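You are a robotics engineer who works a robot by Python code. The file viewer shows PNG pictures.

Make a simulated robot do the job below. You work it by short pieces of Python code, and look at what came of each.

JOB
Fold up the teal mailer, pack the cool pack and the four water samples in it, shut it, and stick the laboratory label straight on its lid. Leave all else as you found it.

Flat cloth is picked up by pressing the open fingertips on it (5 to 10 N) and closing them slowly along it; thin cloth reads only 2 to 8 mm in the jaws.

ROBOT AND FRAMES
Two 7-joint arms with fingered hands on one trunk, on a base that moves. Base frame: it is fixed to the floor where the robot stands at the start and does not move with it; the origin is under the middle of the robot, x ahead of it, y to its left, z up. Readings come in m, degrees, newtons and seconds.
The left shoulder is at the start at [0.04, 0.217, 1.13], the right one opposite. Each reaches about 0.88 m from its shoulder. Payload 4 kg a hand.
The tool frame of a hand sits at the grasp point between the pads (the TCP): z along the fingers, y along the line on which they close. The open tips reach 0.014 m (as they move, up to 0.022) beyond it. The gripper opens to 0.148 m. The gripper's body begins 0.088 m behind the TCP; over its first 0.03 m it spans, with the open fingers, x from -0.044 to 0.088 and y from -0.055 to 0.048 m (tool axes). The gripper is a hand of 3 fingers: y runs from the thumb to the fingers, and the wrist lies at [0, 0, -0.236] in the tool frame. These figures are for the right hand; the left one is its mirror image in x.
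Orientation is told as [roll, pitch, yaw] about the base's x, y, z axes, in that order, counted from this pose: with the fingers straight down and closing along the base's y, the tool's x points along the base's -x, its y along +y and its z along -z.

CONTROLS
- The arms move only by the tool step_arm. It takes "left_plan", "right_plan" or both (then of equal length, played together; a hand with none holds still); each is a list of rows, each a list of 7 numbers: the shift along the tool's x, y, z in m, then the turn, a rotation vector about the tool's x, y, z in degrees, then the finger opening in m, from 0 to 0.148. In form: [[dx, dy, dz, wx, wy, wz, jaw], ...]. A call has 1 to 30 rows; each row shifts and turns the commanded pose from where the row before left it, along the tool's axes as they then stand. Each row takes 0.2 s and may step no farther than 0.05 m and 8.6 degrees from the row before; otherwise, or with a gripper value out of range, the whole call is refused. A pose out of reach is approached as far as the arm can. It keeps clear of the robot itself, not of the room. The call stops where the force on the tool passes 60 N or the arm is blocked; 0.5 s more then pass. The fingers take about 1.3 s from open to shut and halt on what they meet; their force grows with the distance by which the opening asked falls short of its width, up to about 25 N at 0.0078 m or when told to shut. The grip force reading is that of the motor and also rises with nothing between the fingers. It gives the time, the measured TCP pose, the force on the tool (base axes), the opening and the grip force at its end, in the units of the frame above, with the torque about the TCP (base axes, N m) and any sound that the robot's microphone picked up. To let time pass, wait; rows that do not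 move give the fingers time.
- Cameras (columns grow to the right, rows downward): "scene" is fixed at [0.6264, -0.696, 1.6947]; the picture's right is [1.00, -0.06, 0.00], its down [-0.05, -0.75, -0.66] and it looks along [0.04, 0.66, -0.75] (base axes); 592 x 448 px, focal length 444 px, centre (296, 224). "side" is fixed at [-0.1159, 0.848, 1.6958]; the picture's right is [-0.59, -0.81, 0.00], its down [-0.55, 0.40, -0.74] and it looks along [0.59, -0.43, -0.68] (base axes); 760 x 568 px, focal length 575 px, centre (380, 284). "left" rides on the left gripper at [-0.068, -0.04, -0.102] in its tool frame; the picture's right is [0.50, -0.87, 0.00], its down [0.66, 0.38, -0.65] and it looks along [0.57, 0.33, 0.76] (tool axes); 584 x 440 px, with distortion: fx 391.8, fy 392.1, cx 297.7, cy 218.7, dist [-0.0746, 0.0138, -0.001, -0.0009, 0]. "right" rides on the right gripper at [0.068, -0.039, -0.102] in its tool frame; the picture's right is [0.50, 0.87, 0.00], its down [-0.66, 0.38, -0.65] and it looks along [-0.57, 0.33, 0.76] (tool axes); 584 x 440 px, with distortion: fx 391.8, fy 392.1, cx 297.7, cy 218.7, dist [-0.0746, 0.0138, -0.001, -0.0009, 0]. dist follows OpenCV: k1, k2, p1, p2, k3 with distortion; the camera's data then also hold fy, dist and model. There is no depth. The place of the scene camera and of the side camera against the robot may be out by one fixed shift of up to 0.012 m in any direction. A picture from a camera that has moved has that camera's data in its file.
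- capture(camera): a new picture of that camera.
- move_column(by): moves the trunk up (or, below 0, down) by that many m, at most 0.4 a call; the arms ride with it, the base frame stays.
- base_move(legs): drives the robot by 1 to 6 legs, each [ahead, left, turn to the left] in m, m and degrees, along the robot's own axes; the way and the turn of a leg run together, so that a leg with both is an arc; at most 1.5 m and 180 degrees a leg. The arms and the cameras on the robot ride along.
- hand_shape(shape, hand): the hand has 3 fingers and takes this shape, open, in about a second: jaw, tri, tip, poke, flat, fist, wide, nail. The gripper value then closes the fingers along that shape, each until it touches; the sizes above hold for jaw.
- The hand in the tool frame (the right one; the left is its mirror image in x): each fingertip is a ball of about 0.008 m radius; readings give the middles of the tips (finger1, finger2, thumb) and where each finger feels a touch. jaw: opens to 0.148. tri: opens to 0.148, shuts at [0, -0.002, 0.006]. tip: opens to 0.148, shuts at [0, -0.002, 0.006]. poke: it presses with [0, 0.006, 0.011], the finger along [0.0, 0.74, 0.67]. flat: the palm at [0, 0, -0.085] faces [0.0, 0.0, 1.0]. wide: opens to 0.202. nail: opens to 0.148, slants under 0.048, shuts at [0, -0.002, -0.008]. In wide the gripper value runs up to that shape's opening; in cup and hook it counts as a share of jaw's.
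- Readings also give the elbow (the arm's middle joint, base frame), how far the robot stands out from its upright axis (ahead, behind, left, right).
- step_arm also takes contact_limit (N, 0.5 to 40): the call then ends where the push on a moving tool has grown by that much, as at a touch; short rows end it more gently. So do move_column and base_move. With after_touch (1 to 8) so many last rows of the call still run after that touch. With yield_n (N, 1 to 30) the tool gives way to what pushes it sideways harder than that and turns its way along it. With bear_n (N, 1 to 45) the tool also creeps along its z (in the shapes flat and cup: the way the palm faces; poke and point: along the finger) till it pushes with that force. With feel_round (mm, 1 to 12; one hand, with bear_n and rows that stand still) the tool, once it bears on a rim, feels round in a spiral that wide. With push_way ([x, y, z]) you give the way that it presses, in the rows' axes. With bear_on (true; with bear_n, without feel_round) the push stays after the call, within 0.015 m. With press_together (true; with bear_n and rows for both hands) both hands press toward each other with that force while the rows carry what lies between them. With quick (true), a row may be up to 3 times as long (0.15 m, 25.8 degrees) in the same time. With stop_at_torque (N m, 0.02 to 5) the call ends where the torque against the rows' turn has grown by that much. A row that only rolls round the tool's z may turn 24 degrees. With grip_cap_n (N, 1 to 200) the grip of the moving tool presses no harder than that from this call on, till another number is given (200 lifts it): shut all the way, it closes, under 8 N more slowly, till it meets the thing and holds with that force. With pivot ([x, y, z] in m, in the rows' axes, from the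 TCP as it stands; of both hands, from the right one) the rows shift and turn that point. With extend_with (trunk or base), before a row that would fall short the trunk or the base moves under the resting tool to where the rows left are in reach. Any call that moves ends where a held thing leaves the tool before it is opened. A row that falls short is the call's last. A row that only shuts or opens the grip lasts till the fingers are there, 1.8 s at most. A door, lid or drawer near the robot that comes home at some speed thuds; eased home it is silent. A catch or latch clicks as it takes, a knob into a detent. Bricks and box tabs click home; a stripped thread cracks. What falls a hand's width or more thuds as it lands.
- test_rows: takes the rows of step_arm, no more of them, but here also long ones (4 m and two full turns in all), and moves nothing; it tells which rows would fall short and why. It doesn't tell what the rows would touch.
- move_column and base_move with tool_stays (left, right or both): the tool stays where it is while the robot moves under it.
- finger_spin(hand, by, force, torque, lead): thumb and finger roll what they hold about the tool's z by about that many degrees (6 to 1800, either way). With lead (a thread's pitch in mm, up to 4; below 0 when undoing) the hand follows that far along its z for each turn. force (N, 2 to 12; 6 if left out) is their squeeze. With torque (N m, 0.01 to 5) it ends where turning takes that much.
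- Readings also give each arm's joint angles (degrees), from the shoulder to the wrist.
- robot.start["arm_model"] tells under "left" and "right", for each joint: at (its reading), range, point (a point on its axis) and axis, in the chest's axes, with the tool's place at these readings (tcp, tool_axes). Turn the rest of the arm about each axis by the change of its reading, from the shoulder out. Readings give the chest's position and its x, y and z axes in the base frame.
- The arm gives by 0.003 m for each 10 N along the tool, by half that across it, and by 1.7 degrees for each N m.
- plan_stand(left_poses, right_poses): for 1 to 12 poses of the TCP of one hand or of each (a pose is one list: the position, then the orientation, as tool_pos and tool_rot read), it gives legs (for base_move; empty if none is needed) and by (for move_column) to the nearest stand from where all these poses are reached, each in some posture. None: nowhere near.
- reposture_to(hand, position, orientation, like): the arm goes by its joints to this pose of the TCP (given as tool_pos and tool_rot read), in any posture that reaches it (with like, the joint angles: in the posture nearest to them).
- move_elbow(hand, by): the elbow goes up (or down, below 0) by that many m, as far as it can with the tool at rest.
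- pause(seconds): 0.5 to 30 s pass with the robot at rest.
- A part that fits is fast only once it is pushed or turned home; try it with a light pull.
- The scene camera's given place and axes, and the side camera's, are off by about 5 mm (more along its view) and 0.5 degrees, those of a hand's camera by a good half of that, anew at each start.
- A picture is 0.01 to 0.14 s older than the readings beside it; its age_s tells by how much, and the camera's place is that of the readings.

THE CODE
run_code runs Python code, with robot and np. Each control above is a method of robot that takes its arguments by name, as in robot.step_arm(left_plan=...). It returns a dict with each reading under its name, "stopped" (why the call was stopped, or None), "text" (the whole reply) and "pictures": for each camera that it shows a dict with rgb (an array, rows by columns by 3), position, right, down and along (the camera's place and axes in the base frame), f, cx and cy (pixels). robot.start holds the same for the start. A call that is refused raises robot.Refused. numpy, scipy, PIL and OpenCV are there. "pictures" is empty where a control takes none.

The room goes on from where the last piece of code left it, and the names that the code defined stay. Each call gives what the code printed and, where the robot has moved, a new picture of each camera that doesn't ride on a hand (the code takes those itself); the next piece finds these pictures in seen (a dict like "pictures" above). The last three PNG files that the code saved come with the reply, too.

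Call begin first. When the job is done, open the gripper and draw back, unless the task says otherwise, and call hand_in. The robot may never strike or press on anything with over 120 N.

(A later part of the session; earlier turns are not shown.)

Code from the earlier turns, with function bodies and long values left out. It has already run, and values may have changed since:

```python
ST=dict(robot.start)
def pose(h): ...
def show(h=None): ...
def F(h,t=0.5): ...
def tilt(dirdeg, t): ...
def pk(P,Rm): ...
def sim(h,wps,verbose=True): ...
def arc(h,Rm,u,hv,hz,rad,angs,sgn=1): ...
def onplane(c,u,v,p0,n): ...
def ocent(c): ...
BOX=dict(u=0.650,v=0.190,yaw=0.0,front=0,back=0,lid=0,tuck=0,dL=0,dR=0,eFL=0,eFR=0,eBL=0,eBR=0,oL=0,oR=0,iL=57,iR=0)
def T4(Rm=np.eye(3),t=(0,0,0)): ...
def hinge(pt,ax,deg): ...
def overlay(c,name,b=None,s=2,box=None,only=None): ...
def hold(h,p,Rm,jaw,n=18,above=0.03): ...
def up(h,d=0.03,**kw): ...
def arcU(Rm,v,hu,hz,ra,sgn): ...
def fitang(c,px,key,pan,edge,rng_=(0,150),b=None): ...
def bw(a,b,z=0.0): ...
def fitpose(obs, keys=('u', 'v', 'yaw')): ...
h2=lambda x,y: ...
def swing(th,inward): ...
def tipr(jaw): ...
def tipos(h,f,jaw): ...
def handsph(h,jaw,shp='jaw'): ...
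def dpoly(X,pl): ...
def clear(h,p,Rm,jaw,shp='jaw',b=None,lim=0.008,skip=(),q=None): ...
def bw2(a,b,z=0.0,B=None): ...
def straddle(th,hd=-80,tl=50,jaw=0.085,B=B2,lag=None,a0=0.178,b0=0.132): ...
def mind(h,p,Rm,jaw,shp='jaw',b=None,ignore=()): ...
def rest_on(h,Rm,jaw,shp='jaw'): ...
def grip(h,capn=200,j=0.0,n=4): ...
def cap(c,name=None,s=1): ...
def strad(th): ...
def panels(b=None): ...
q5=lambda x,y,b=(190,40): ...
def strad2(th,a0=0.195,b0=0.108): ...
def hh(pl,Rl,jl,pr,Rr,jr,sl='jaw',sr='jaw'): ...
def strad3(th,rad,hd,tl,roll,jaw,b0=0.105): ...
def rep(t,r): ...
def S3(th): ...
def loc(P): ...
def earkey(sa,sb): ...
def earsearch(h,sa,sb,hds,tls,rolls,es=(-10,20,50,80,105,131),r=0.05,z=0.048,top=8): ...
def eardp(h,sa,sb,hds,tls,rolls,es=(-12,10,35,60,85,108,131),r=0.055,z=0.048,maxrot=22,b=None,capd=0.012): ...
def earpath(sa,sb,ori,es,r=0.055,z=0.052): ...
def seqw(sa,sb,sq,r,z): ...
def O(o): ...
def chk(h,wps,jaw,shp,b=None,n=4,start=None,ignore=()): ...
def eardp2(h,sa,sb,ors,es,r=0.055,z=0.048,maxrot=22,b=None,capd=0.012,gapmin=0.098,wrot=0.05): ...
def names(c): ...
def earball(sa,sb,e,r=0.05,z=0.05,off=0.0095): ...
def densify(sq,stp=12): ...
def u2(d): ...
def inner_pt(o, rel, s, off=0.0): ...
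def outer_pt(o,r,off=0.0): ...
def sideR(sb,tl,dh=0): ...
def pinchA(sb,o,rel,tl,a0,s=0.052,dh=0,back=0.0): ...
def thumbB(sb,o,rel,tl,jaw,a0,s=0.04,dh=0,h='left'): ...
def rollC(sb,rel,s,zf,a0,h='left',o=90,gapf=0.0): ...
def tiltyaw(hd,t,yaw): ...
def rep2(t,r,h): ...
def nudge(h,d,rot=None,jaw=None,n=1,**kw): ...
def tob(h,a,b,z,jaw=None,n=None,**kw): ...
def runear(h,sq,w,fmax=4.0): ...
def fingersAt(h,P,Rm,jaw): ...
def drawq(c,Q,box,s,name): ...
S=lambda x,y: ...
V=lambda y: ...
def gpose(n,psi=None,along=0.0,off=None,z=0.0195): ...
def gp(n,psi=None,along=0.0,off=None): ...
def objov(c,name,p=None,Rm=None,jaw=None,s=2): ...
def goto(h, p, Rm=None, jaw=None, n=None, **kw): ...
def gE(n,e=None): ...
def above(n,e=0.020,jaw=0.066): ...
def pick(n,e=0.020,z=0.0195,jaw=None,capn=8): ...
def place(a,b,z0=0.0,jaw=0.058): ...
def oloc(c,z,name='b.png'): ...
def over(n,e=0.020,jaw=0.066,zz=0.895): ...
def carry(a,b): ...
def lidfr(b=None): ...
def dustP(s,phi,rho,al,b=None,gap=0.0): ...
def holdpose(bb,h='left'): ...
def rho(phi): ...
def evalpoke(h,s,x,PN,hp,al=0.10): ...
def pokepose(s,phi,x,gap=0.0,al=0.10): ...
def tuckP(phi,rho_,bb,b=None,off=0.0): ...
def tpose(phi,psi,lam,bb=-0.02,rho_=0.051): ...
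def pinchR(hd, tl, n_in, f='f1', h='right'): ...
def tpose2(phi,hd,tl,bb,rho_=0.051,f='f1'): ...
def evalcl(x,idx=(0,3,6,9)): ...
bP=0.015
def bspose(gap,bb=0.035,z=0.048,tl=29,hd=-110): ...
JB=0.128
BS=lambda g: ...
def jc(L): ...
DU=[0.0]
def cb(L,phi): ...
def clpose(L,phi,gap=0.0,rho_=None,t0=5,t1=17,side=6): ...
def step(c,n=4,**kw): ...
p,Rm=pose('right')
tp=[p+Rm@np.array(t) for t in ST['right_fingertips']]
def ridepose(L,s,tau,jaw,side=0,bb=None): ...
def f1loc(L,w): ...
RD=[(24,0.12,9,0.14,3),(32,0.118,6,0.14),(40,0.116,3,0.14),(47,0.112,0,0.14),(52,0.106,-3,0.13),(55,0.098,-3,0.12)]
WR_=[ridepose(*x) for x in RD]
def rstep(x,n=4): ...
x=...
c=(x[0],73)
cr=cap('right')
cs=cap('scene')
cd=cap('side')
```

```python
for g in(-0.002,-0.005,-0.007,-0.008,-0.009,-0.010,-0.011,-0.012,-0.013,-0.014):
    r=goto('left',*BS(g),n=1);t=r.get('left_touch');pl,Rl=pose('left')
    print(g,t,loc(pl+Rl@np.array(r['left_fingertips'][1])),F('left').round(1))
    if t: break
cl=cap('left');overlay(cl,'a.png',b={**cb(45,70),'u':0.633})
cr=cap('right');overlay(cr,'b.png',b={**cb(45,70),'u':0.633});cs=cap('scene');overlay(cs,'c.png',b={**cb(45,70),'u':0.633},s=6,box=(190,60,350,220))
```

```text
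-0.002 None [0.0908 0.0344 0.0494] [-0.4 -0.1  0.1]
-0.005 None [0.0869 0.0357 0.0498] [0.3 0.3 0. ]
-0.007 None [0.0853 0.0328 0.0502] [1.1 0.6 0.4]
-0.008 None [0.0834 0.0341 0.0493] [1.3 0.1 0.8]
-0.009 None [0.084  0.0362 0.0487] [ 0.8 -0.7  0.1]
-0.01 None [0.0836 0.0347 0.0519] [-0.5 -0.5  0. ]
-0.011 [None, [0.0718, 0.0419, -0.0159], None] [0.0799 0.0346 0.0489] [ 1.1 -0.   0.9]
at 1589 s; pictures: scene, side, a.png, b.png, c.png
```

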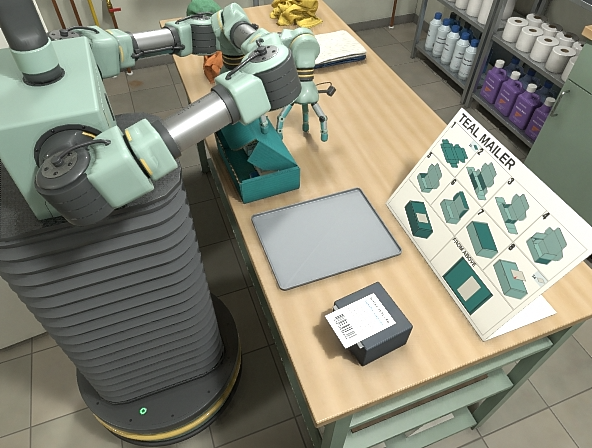

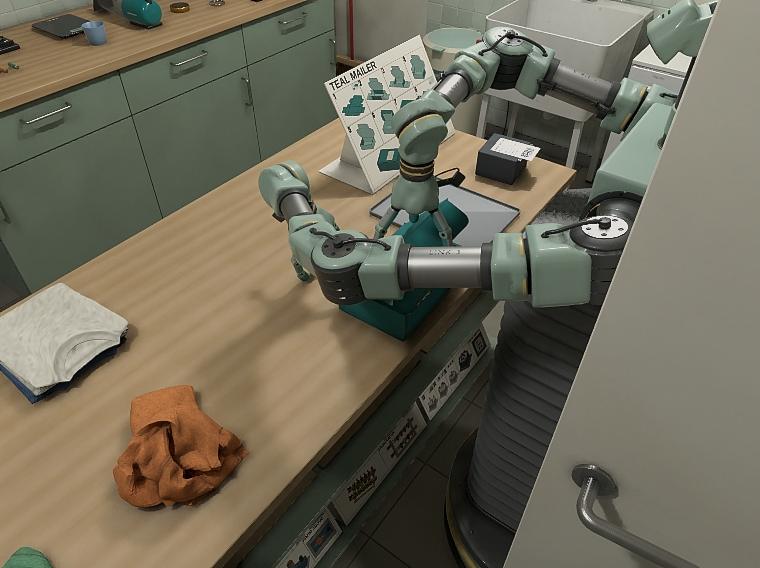

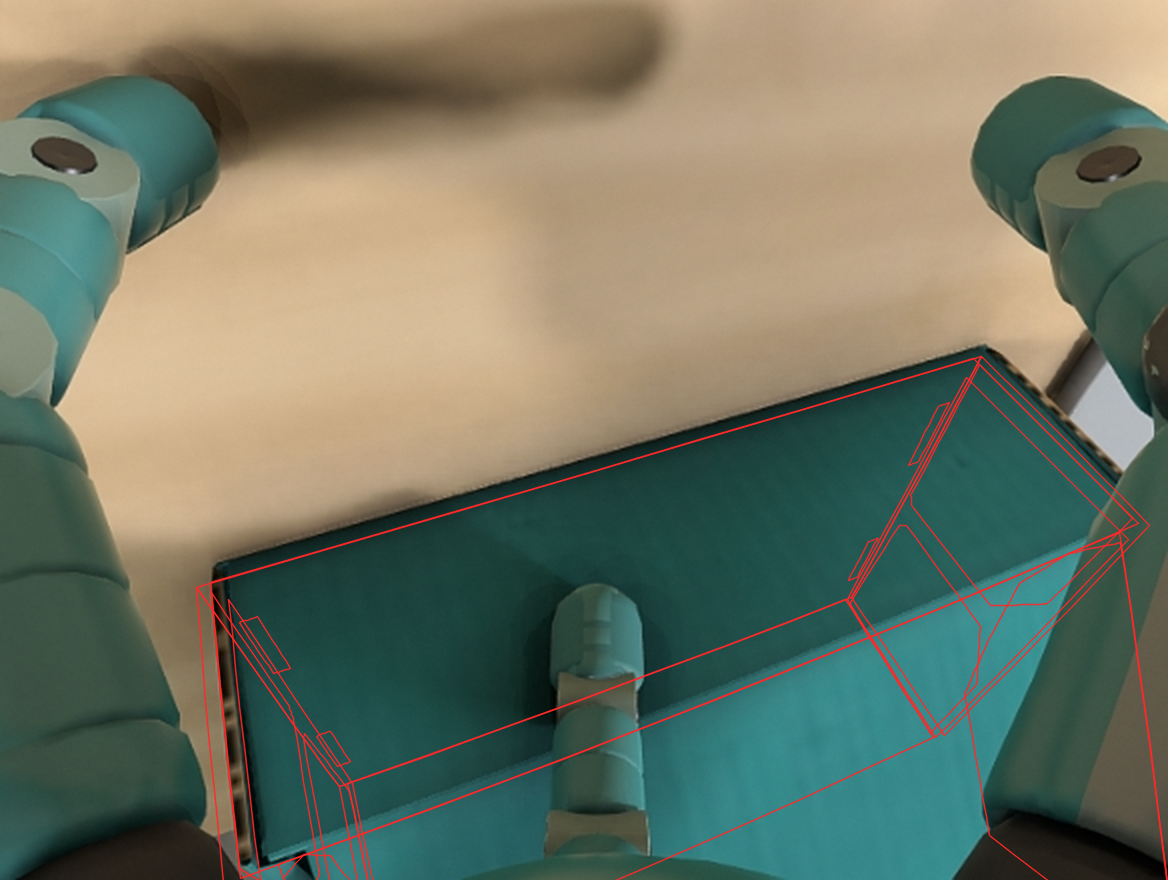

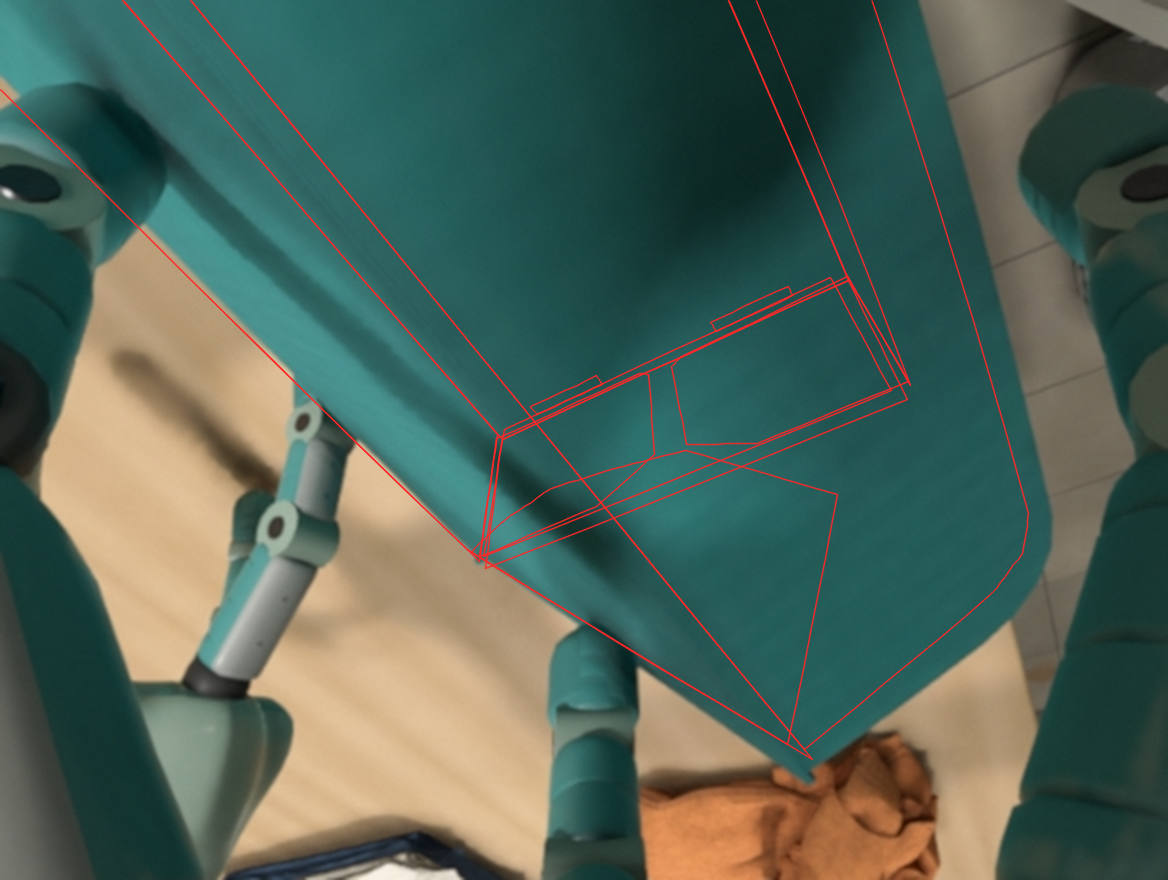

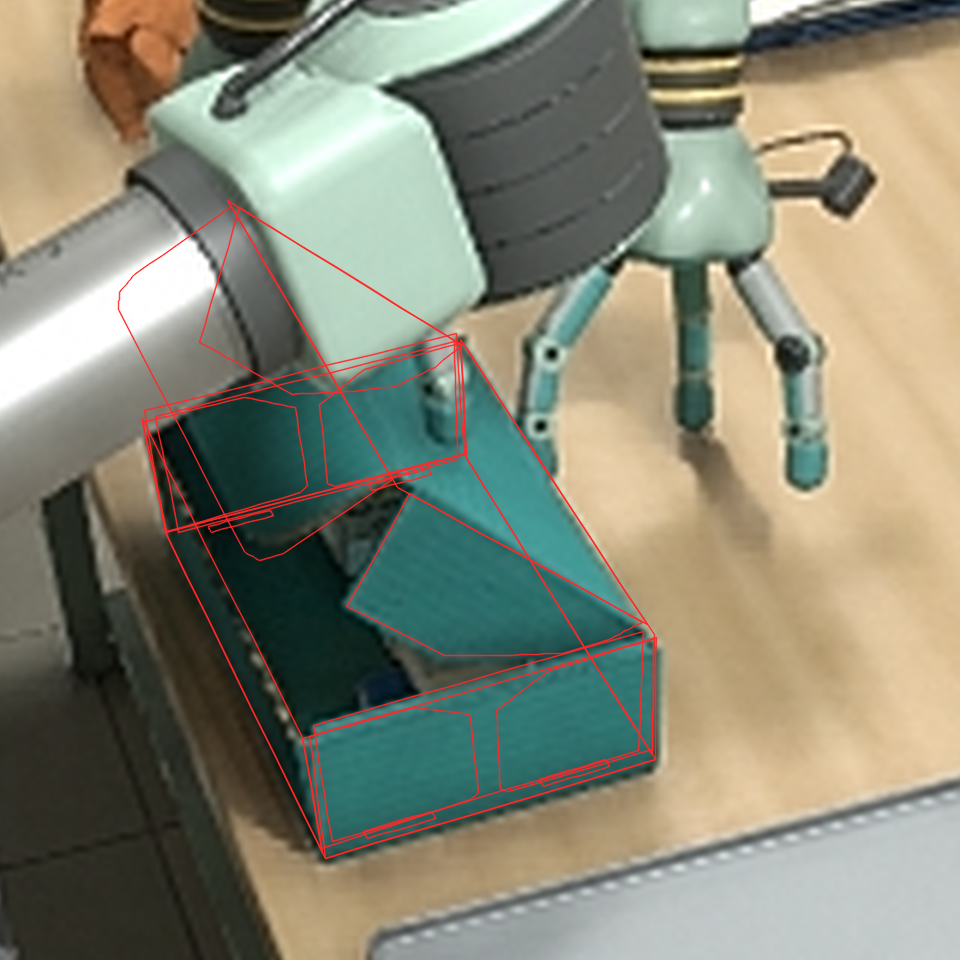

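```python
BOX.update(u=0.633,v=0.077,yaw=1.1,front=87)
def cb(L,phi): return dict(back=91.5,lid=L-1.5,tuck=phi)
print(loc(lidfr(cb(50,70))[0]))
for x in[(48,0.110,-1,0.138),(52,0.106,-4,0.13),(55,0.102,-3,0.12),(55.5,0.094,-2.5,0.12),(56,0.086,-2,0.12),(56.5,0.078,-1.5,0.12),(57,0.072,-1,0.12)]:
    r=rstep(x,n=3)
    if np.linalg.norm(F('right'))>12 or r['stopped']: break
c=(x[0],97);print(f1loc(x[0],ridepose(*x)))
cr=cap('right');overlay(cr,'a.png',b=cb(*c));cs=cap('scene');overlay(cs,'b.png',b=cb(*c),s=6,box=(190,60,350,220));cd=cap('side');overlay(cd,'c.png',b=cb(*c),s=5,box=(310,170,490,350))
```

```text
[ 0.0776 -0.      0.072 ]
(48, 0.11, -1, 0.138) R [0.1 0.3 1.6] L [0.5 0.2 0. ] [None, [-0.0608, 0.0407, 0.0108], [0.0039, -0.0749, 0.0118]] False
STOPPED stopped in row 4 (right hand): the held thing left the tool; the commanded pose is now the measured one
  > stopped in row 4 (right hand): the held thing left the tool; the commanded pose is now the measured one
(52, 0.106, -4, 0.13) R [0.3 0.  0.2] L [ 0.3 -0.8 -0.4] [None, None, [0.0035, -0.0725, 0.0106]] False
[0.1968 0.0517]
at 1595 s; pictures: scene, side, a.png, b.png, c.png
```

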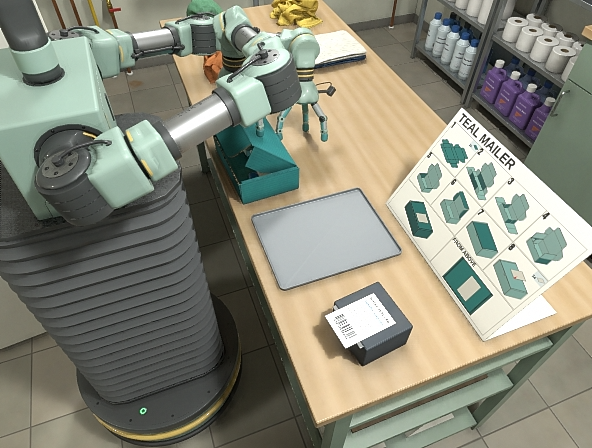

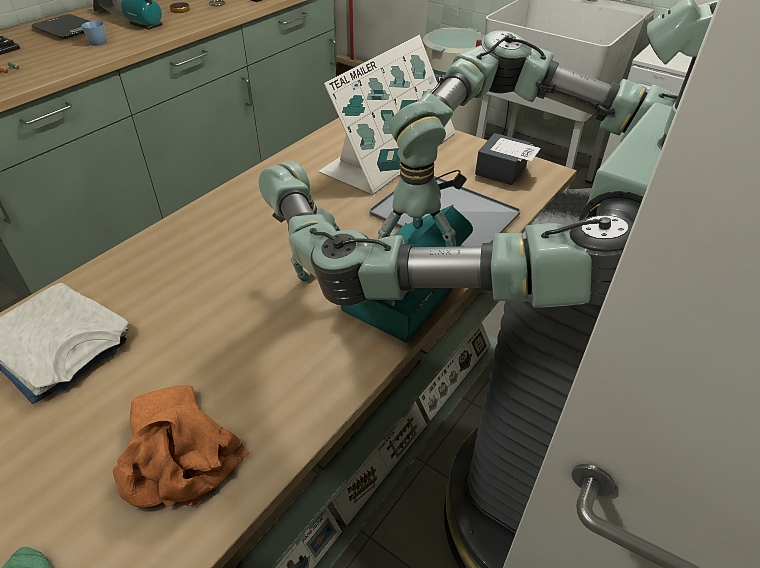

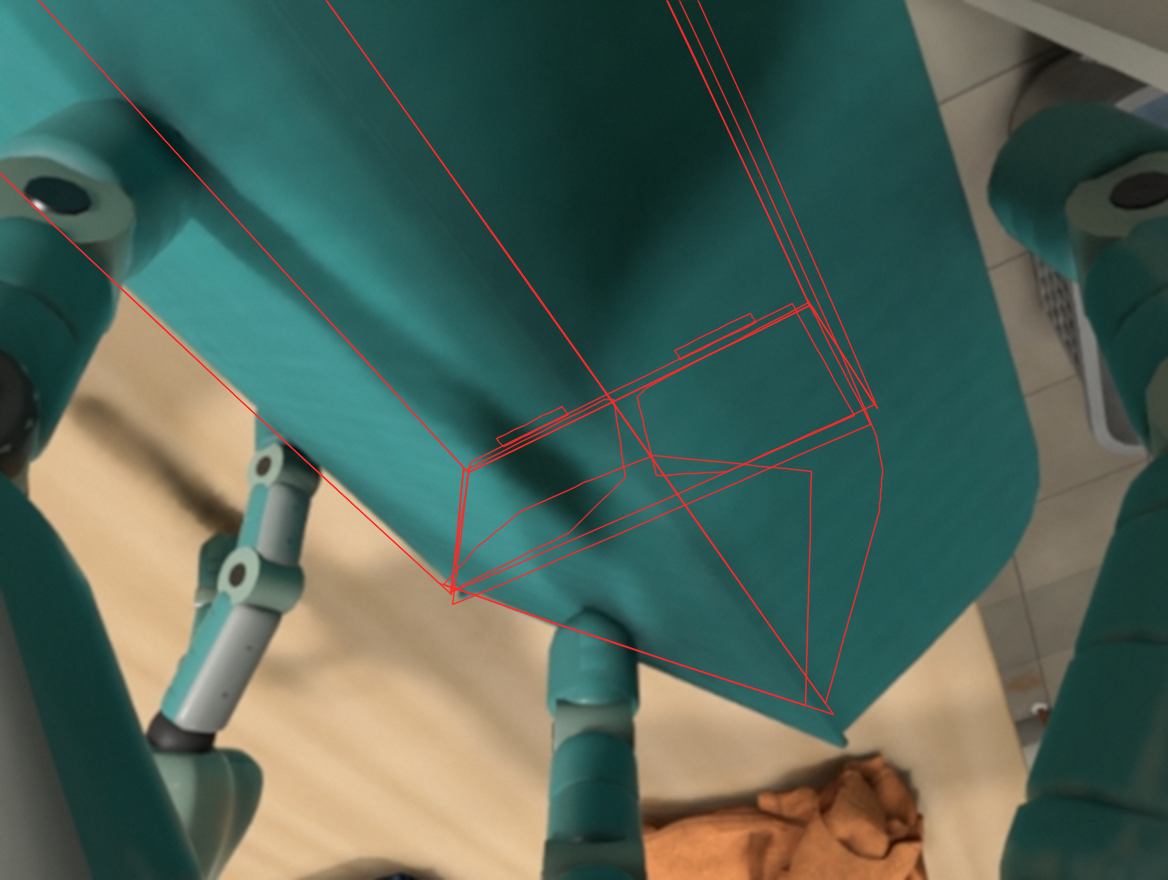

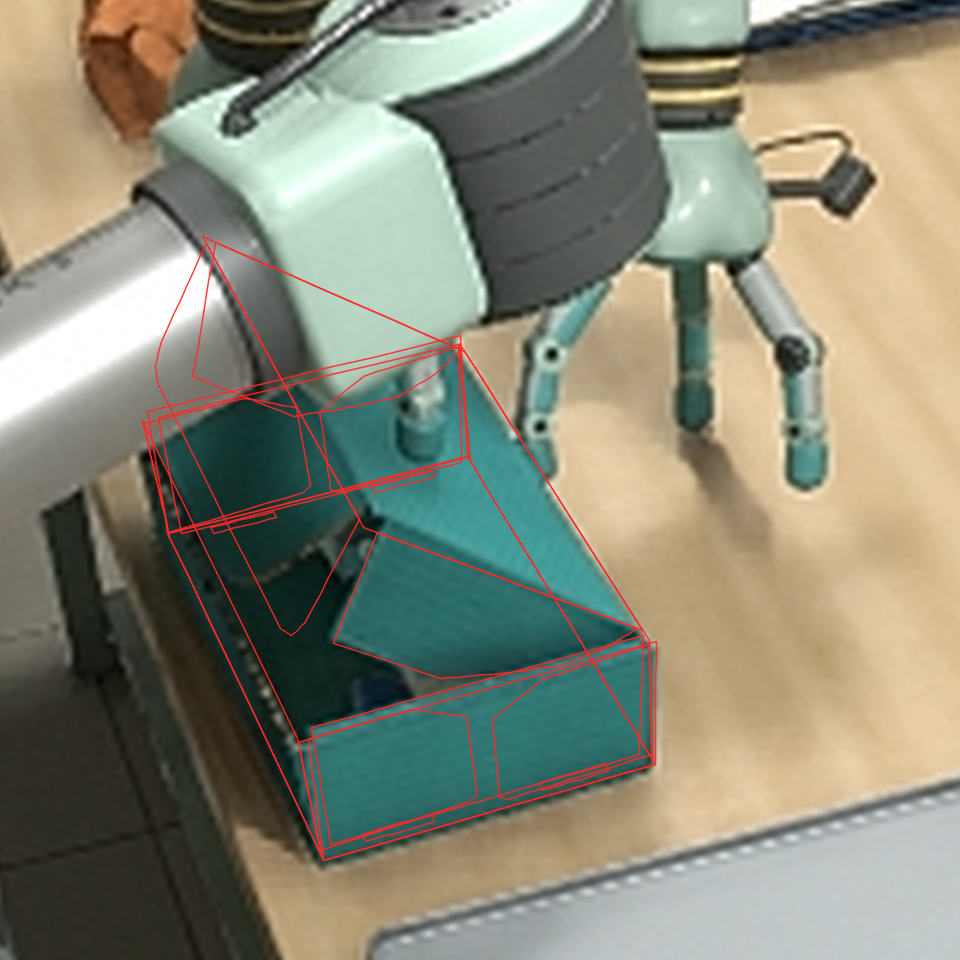

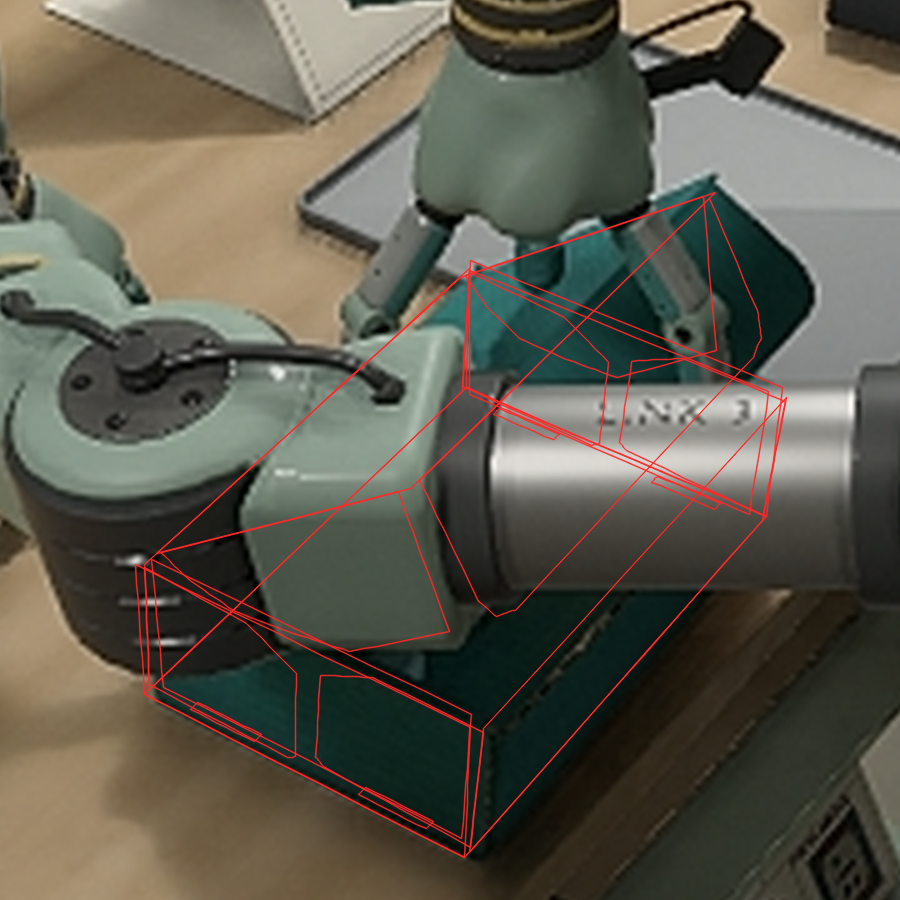

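```python
show('right');print(ST['right_fingertips'])
for x in[(54,0.100,-5,0.13),(56,0.092,-4.5,0.13),(57,0.084,-3.5,0.13),(57.5,0.076,-3,0.13),(58,0.069,-2.5,0.13),(58.5,0.064,-2,0.13)]:
    r=rstep(x,n=3)
    if np.linalg.norm(F('right'))>12: break
c=(x[0]-1.5,97);print(f1loc(x[0],ridepose(*x)),r['right_fingertips'])
cr=cap('right');overlay(cr,'a.png',b=cb(*c));cs=cap('scene');overlay(cs,'b.png',b=cb(*c),s=6,box=(190,60,350,220));cd=cap('side');overlay(cd,'c.png',b=cb(*c),s=5,box=(310,170,490,350))
```

```text
R p [0.595  0.0933 0.9983] r [ 1.4  2.7 31.4] F [ 1.7 -0.   0.9] w 0.1305 g 0.1 el [ 0.6  -0.18  1.27] q [ 103   -7  -96   89 -105   99  122]
[[0.0638, 0.0377, 0.0065], [-0.063, 0.0361, 0.0055], [0.0001, -0.0741, 0.0056]]
(54, 0.1, -5, 0.13) R [0.1 0.4 0.8] L [-0.2 -0.1  0. ] [None, None, [0.0044, -0.0724, 0.0121]] False
(56, 0.092, -4.5, 0.13) R [-0.8  0.5  1.5] L [ 0.3 -0.8 -0.3] [[0.0595, 0.036, 0.0108], None, [0.0042, -0.074, 0.012]] False
(57, 0.084, -3.5, 0.13) R [-0.8 -0.7  2. ] L [-0.   0.2 -0.2] [[0.0605, 0.0334, 0.0101], None, [0.0042, -0.0758, 0.0133]] False
(57.5, 0.076, -3, 0.13) R [-2.2  1.   1.7] L [ 0.4  0.1 -0.2] [[0.0591, 0.0351, 0.0089], None, [0.0029, -0.0716, 0.0121]] False
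(58, 0.069, -2.5, 0.13) R [-2.6  0.5  2.4] L [ 0.3 -0.3  0. ] [[0.0586, 0.0343, 0.0092], None, [0.0026, -0.0719, 0.0122]] False
(58.5, 0.064, -2, 0.13) R [-2.2 -0.9  1.5] L [ 0.8  0.4 -1.2] [[0.0584, 0.0333, 0.0081], None, [0.0038, -0.0718, 0.0116]] True
[0.1593 0.0444] [[0.0632, 0.036, 0.0065], [-0.0625, 0.0369, 0.0055], [-0.0003, -0.0732, 0.0065]]
at 1612 s; pictures: scene, side, a.png, b.png, c.png
```

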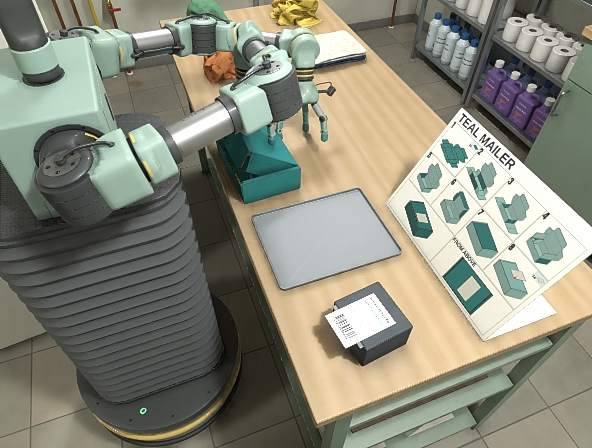

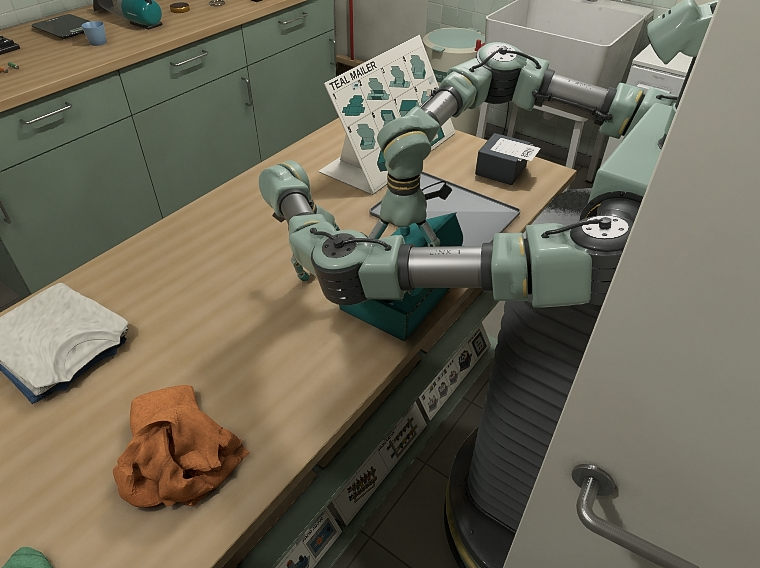

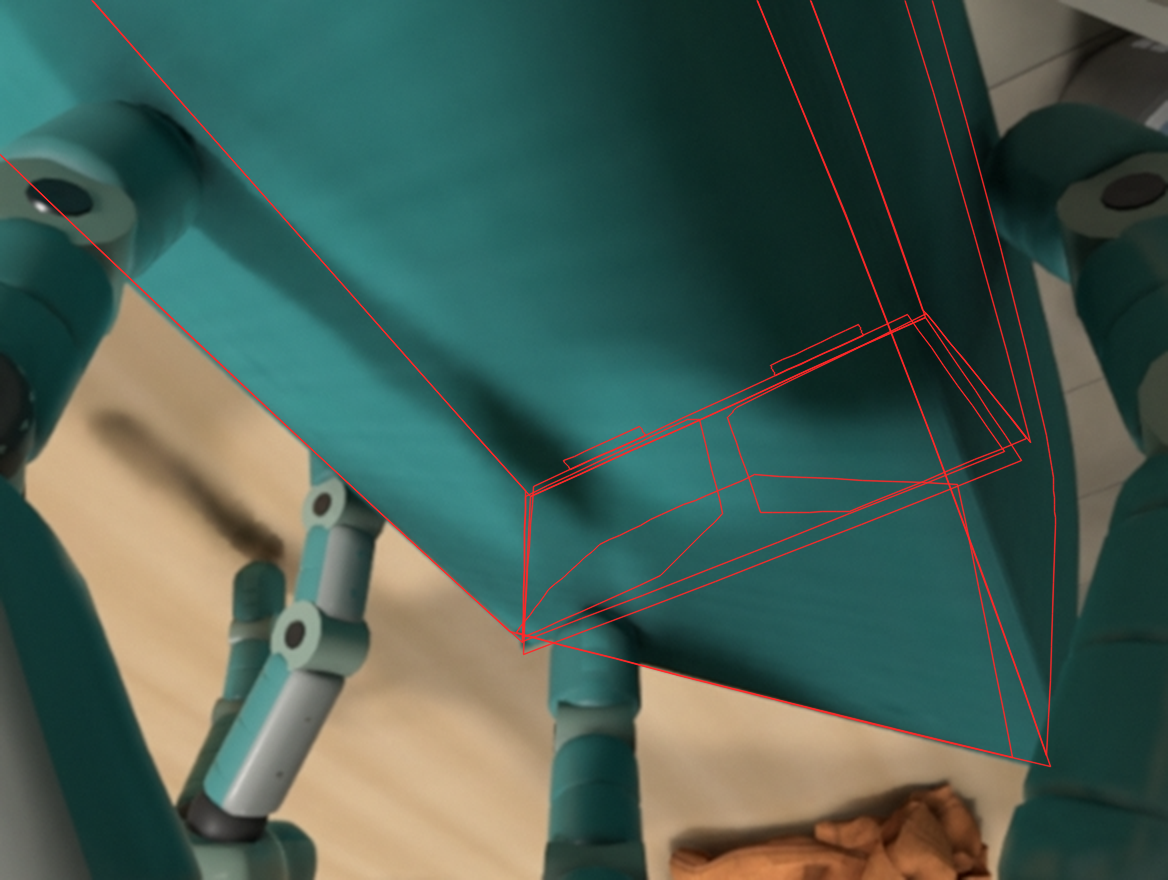

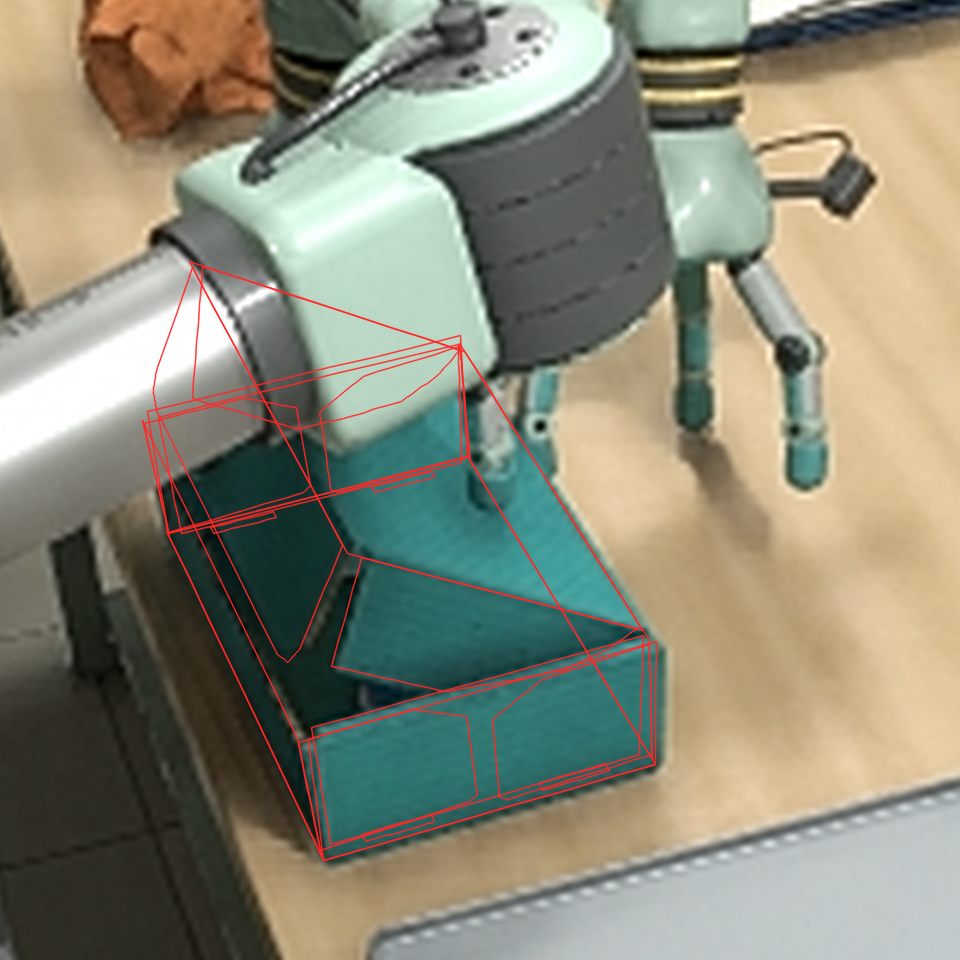

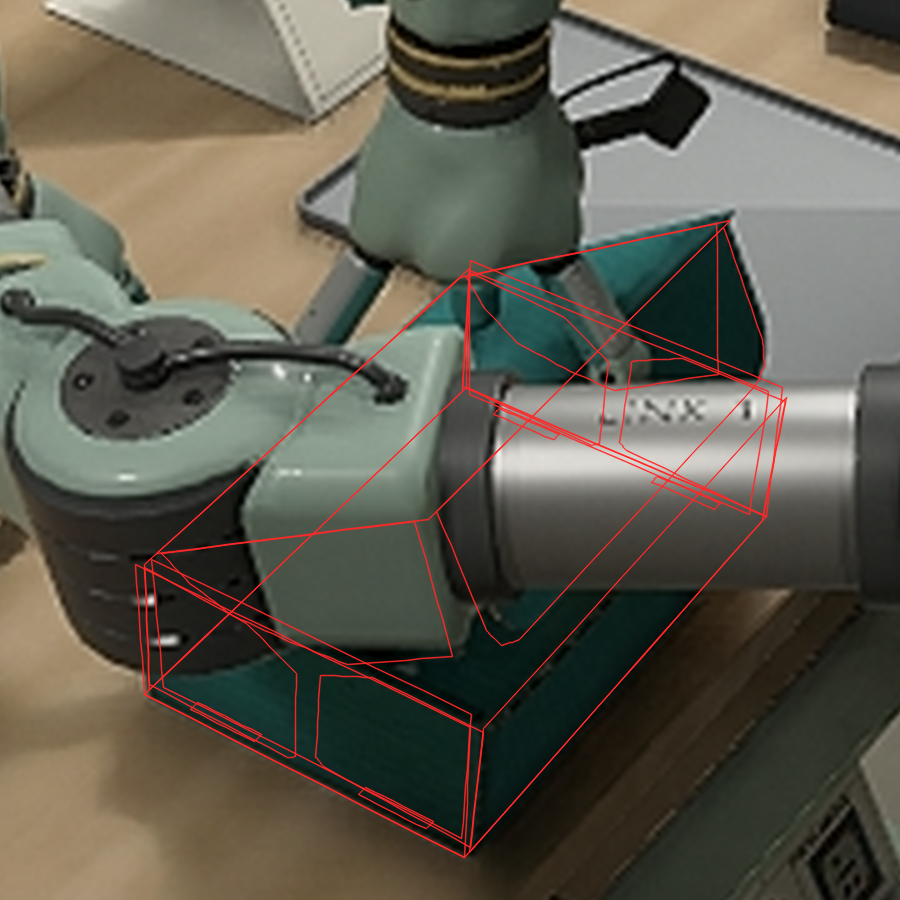

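```python
for x in[(59.5,0.060,-1,0.13),(61,0.057,0.5,0.13),(62.5,0.056,2,0.13)]:
    r=rstep(x,n=3)
    if np.linalg.norm(F('right'))>12: break
c=(x[0]-1.5,103);print(f1loc(x[0],ridepose(*x)),loc(panels(cb(*c))['tuck'][3]))
cr=cap('right','c.png',2);overlay(cr,'a.png',b=cb(*c),only=('tuck','front'));cs=cap('scene');overlay(cs,'b.png',b=cb(*c),s=10,box=(205,120,305,215),only=('tuck','front'))
```

```text
(59.5, 0.06, -1, 0.13) R [-2.7 -0.1  1.5] L [ 0.9  1.1 -0.9] [[0.0585, 0.0338, 0.0081], None, None] True
(61, 0.057, 0.5, 0.13) R [-3.7  0.9  2. ] L [ 2.6  0.6 -0.3] [[0.0582, 0.035, 0.0072], None, [0.0034, -0.0709, 0.0119]] True
(62.5, 0.056, 2, 0.13) R [-3.9 -0.2  2.9] L [ 2.6  0.6 -0.5] [[0.0579, 0.0332, 0.0077], [-0.0618, 0.0411, 0.0127], [0.0031, -0.0713, 0.0121]] True
[0.1513 0.0444] [-0.0755 -0.092   0.0822]
at 1620 s; pictures: scene, side, c.png, a.png, b.png
```

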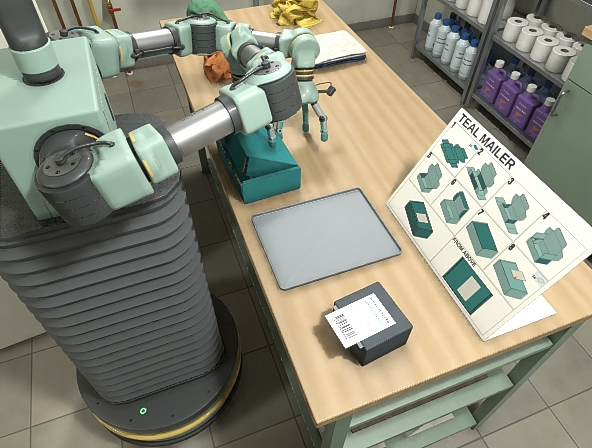

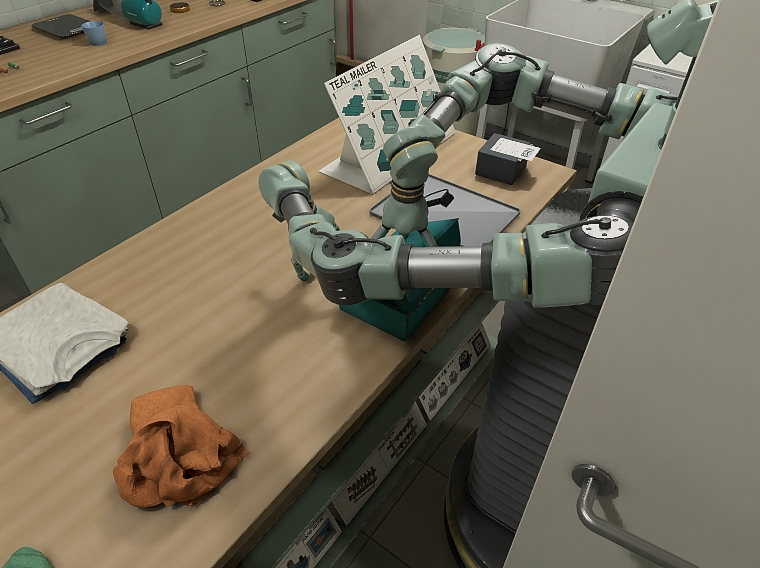

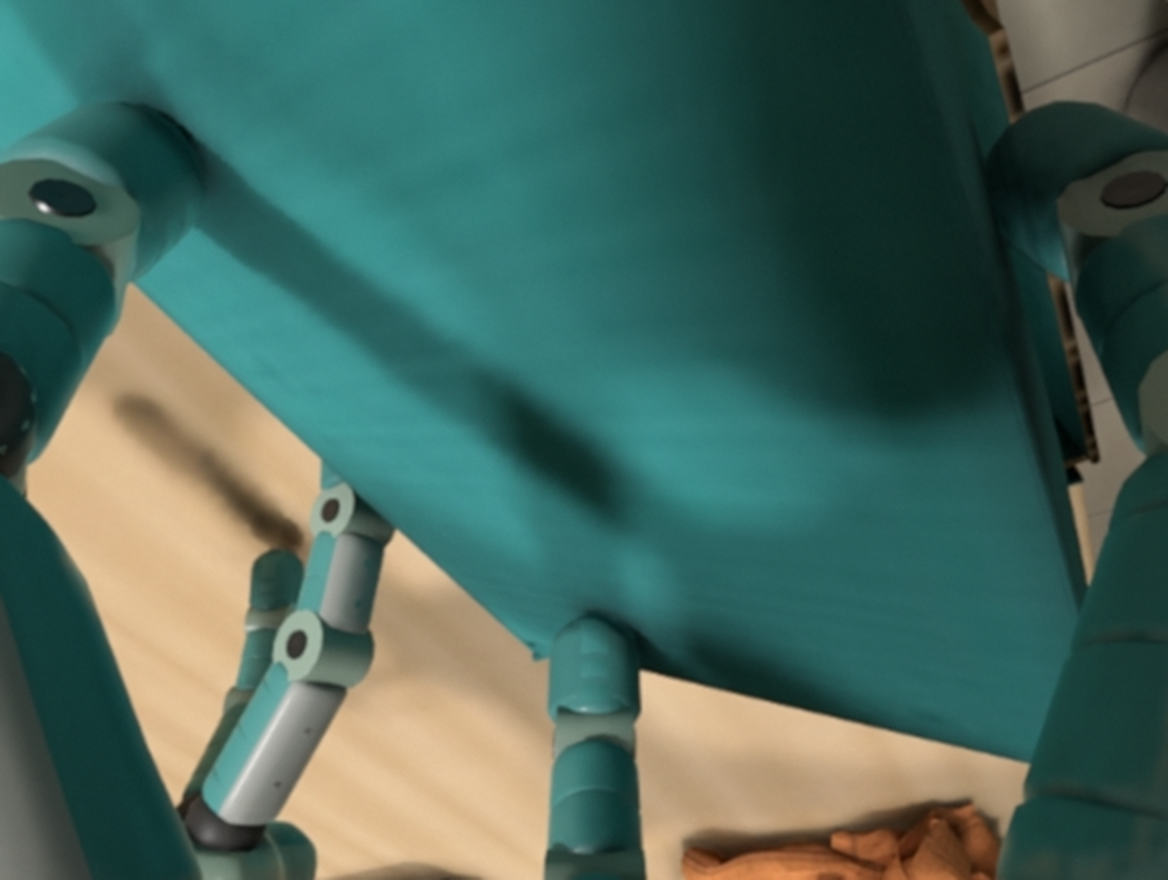

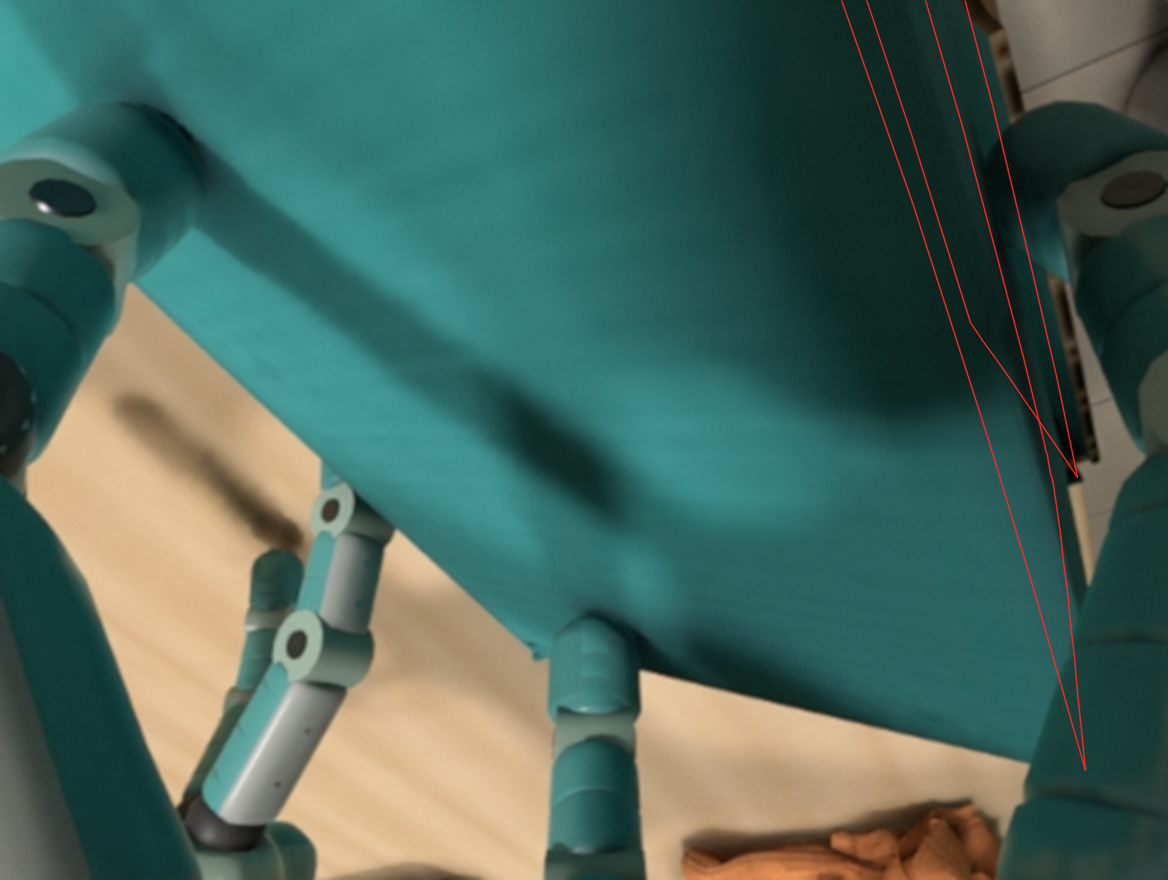

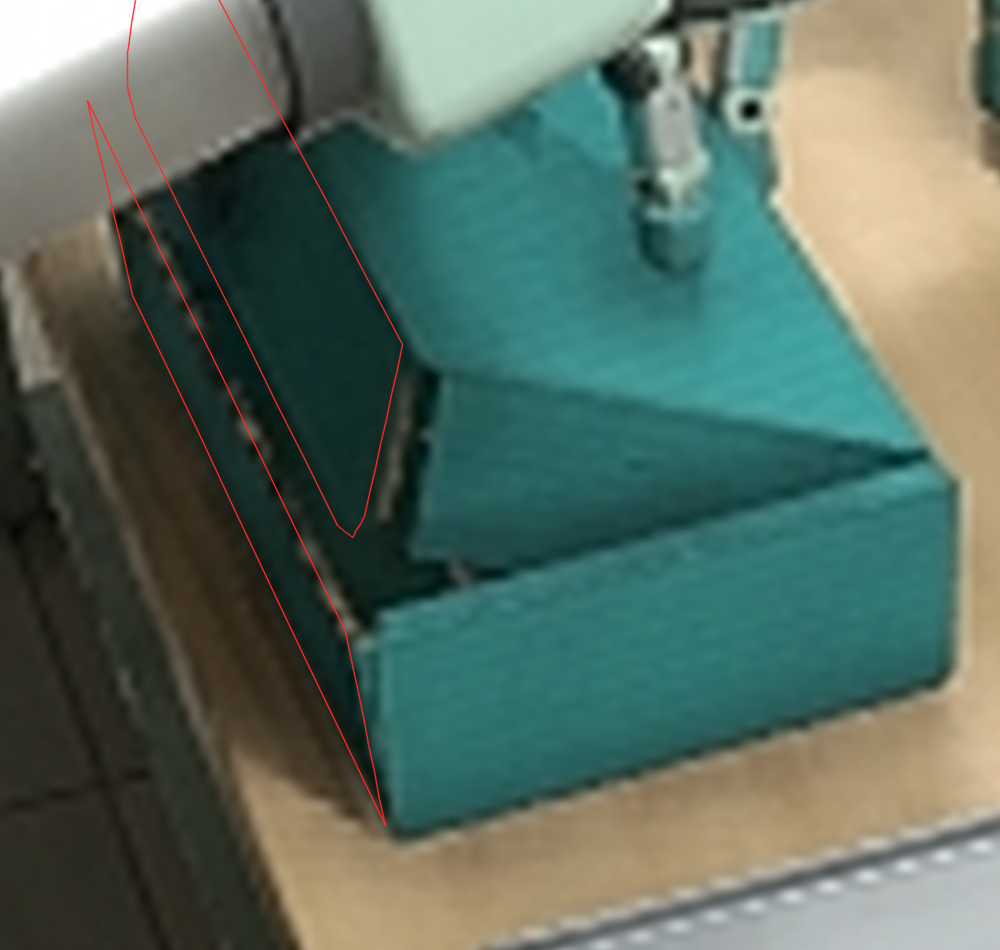

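```python
for x in[(65,0.0565,4.5,0.13),(67.5,0.057,7,0.13),(70,0.0575,9.5,0.13)]:
    r=rstep(x,n=3)
    if np.linalg.norm(F('right'))>10: break
c=(x[0]-1.5,102)
cr=cap('right','c.png',2);cs=cap('scene');overlay(cs,'b.png',b=cb(*c),s=10,box=(205,120,305,215),only=('tuck','front'))
```

```text
(65, 0.0565, 4.5, 0.13) R [-1.3 -1.   1.3] L [1.5 0.  0.1] [[0.058, 0.0316, 0.0081], None, None] True
(67.5, 0.057, 7, 0.13) R [-2.2  0.7  2.2] L [ 1.4  0.7 -0.4] [[0.0574, 0.0352, 0.0083], None, [0.0028, -0.0708, 0.0115]] True
(70, 0.0575, 9.5, 0.13) R [-3.7  0.7  2.5] L [ 2.8 -0.3 -1. ] [[0.0583, 0.0333, 0.0082], [-0.0628, 0.0407, 0.0136], [0.003, -0.0716, 0.0115]] True
at 1628 s; pictures: scene, side, c.png, b.png
```

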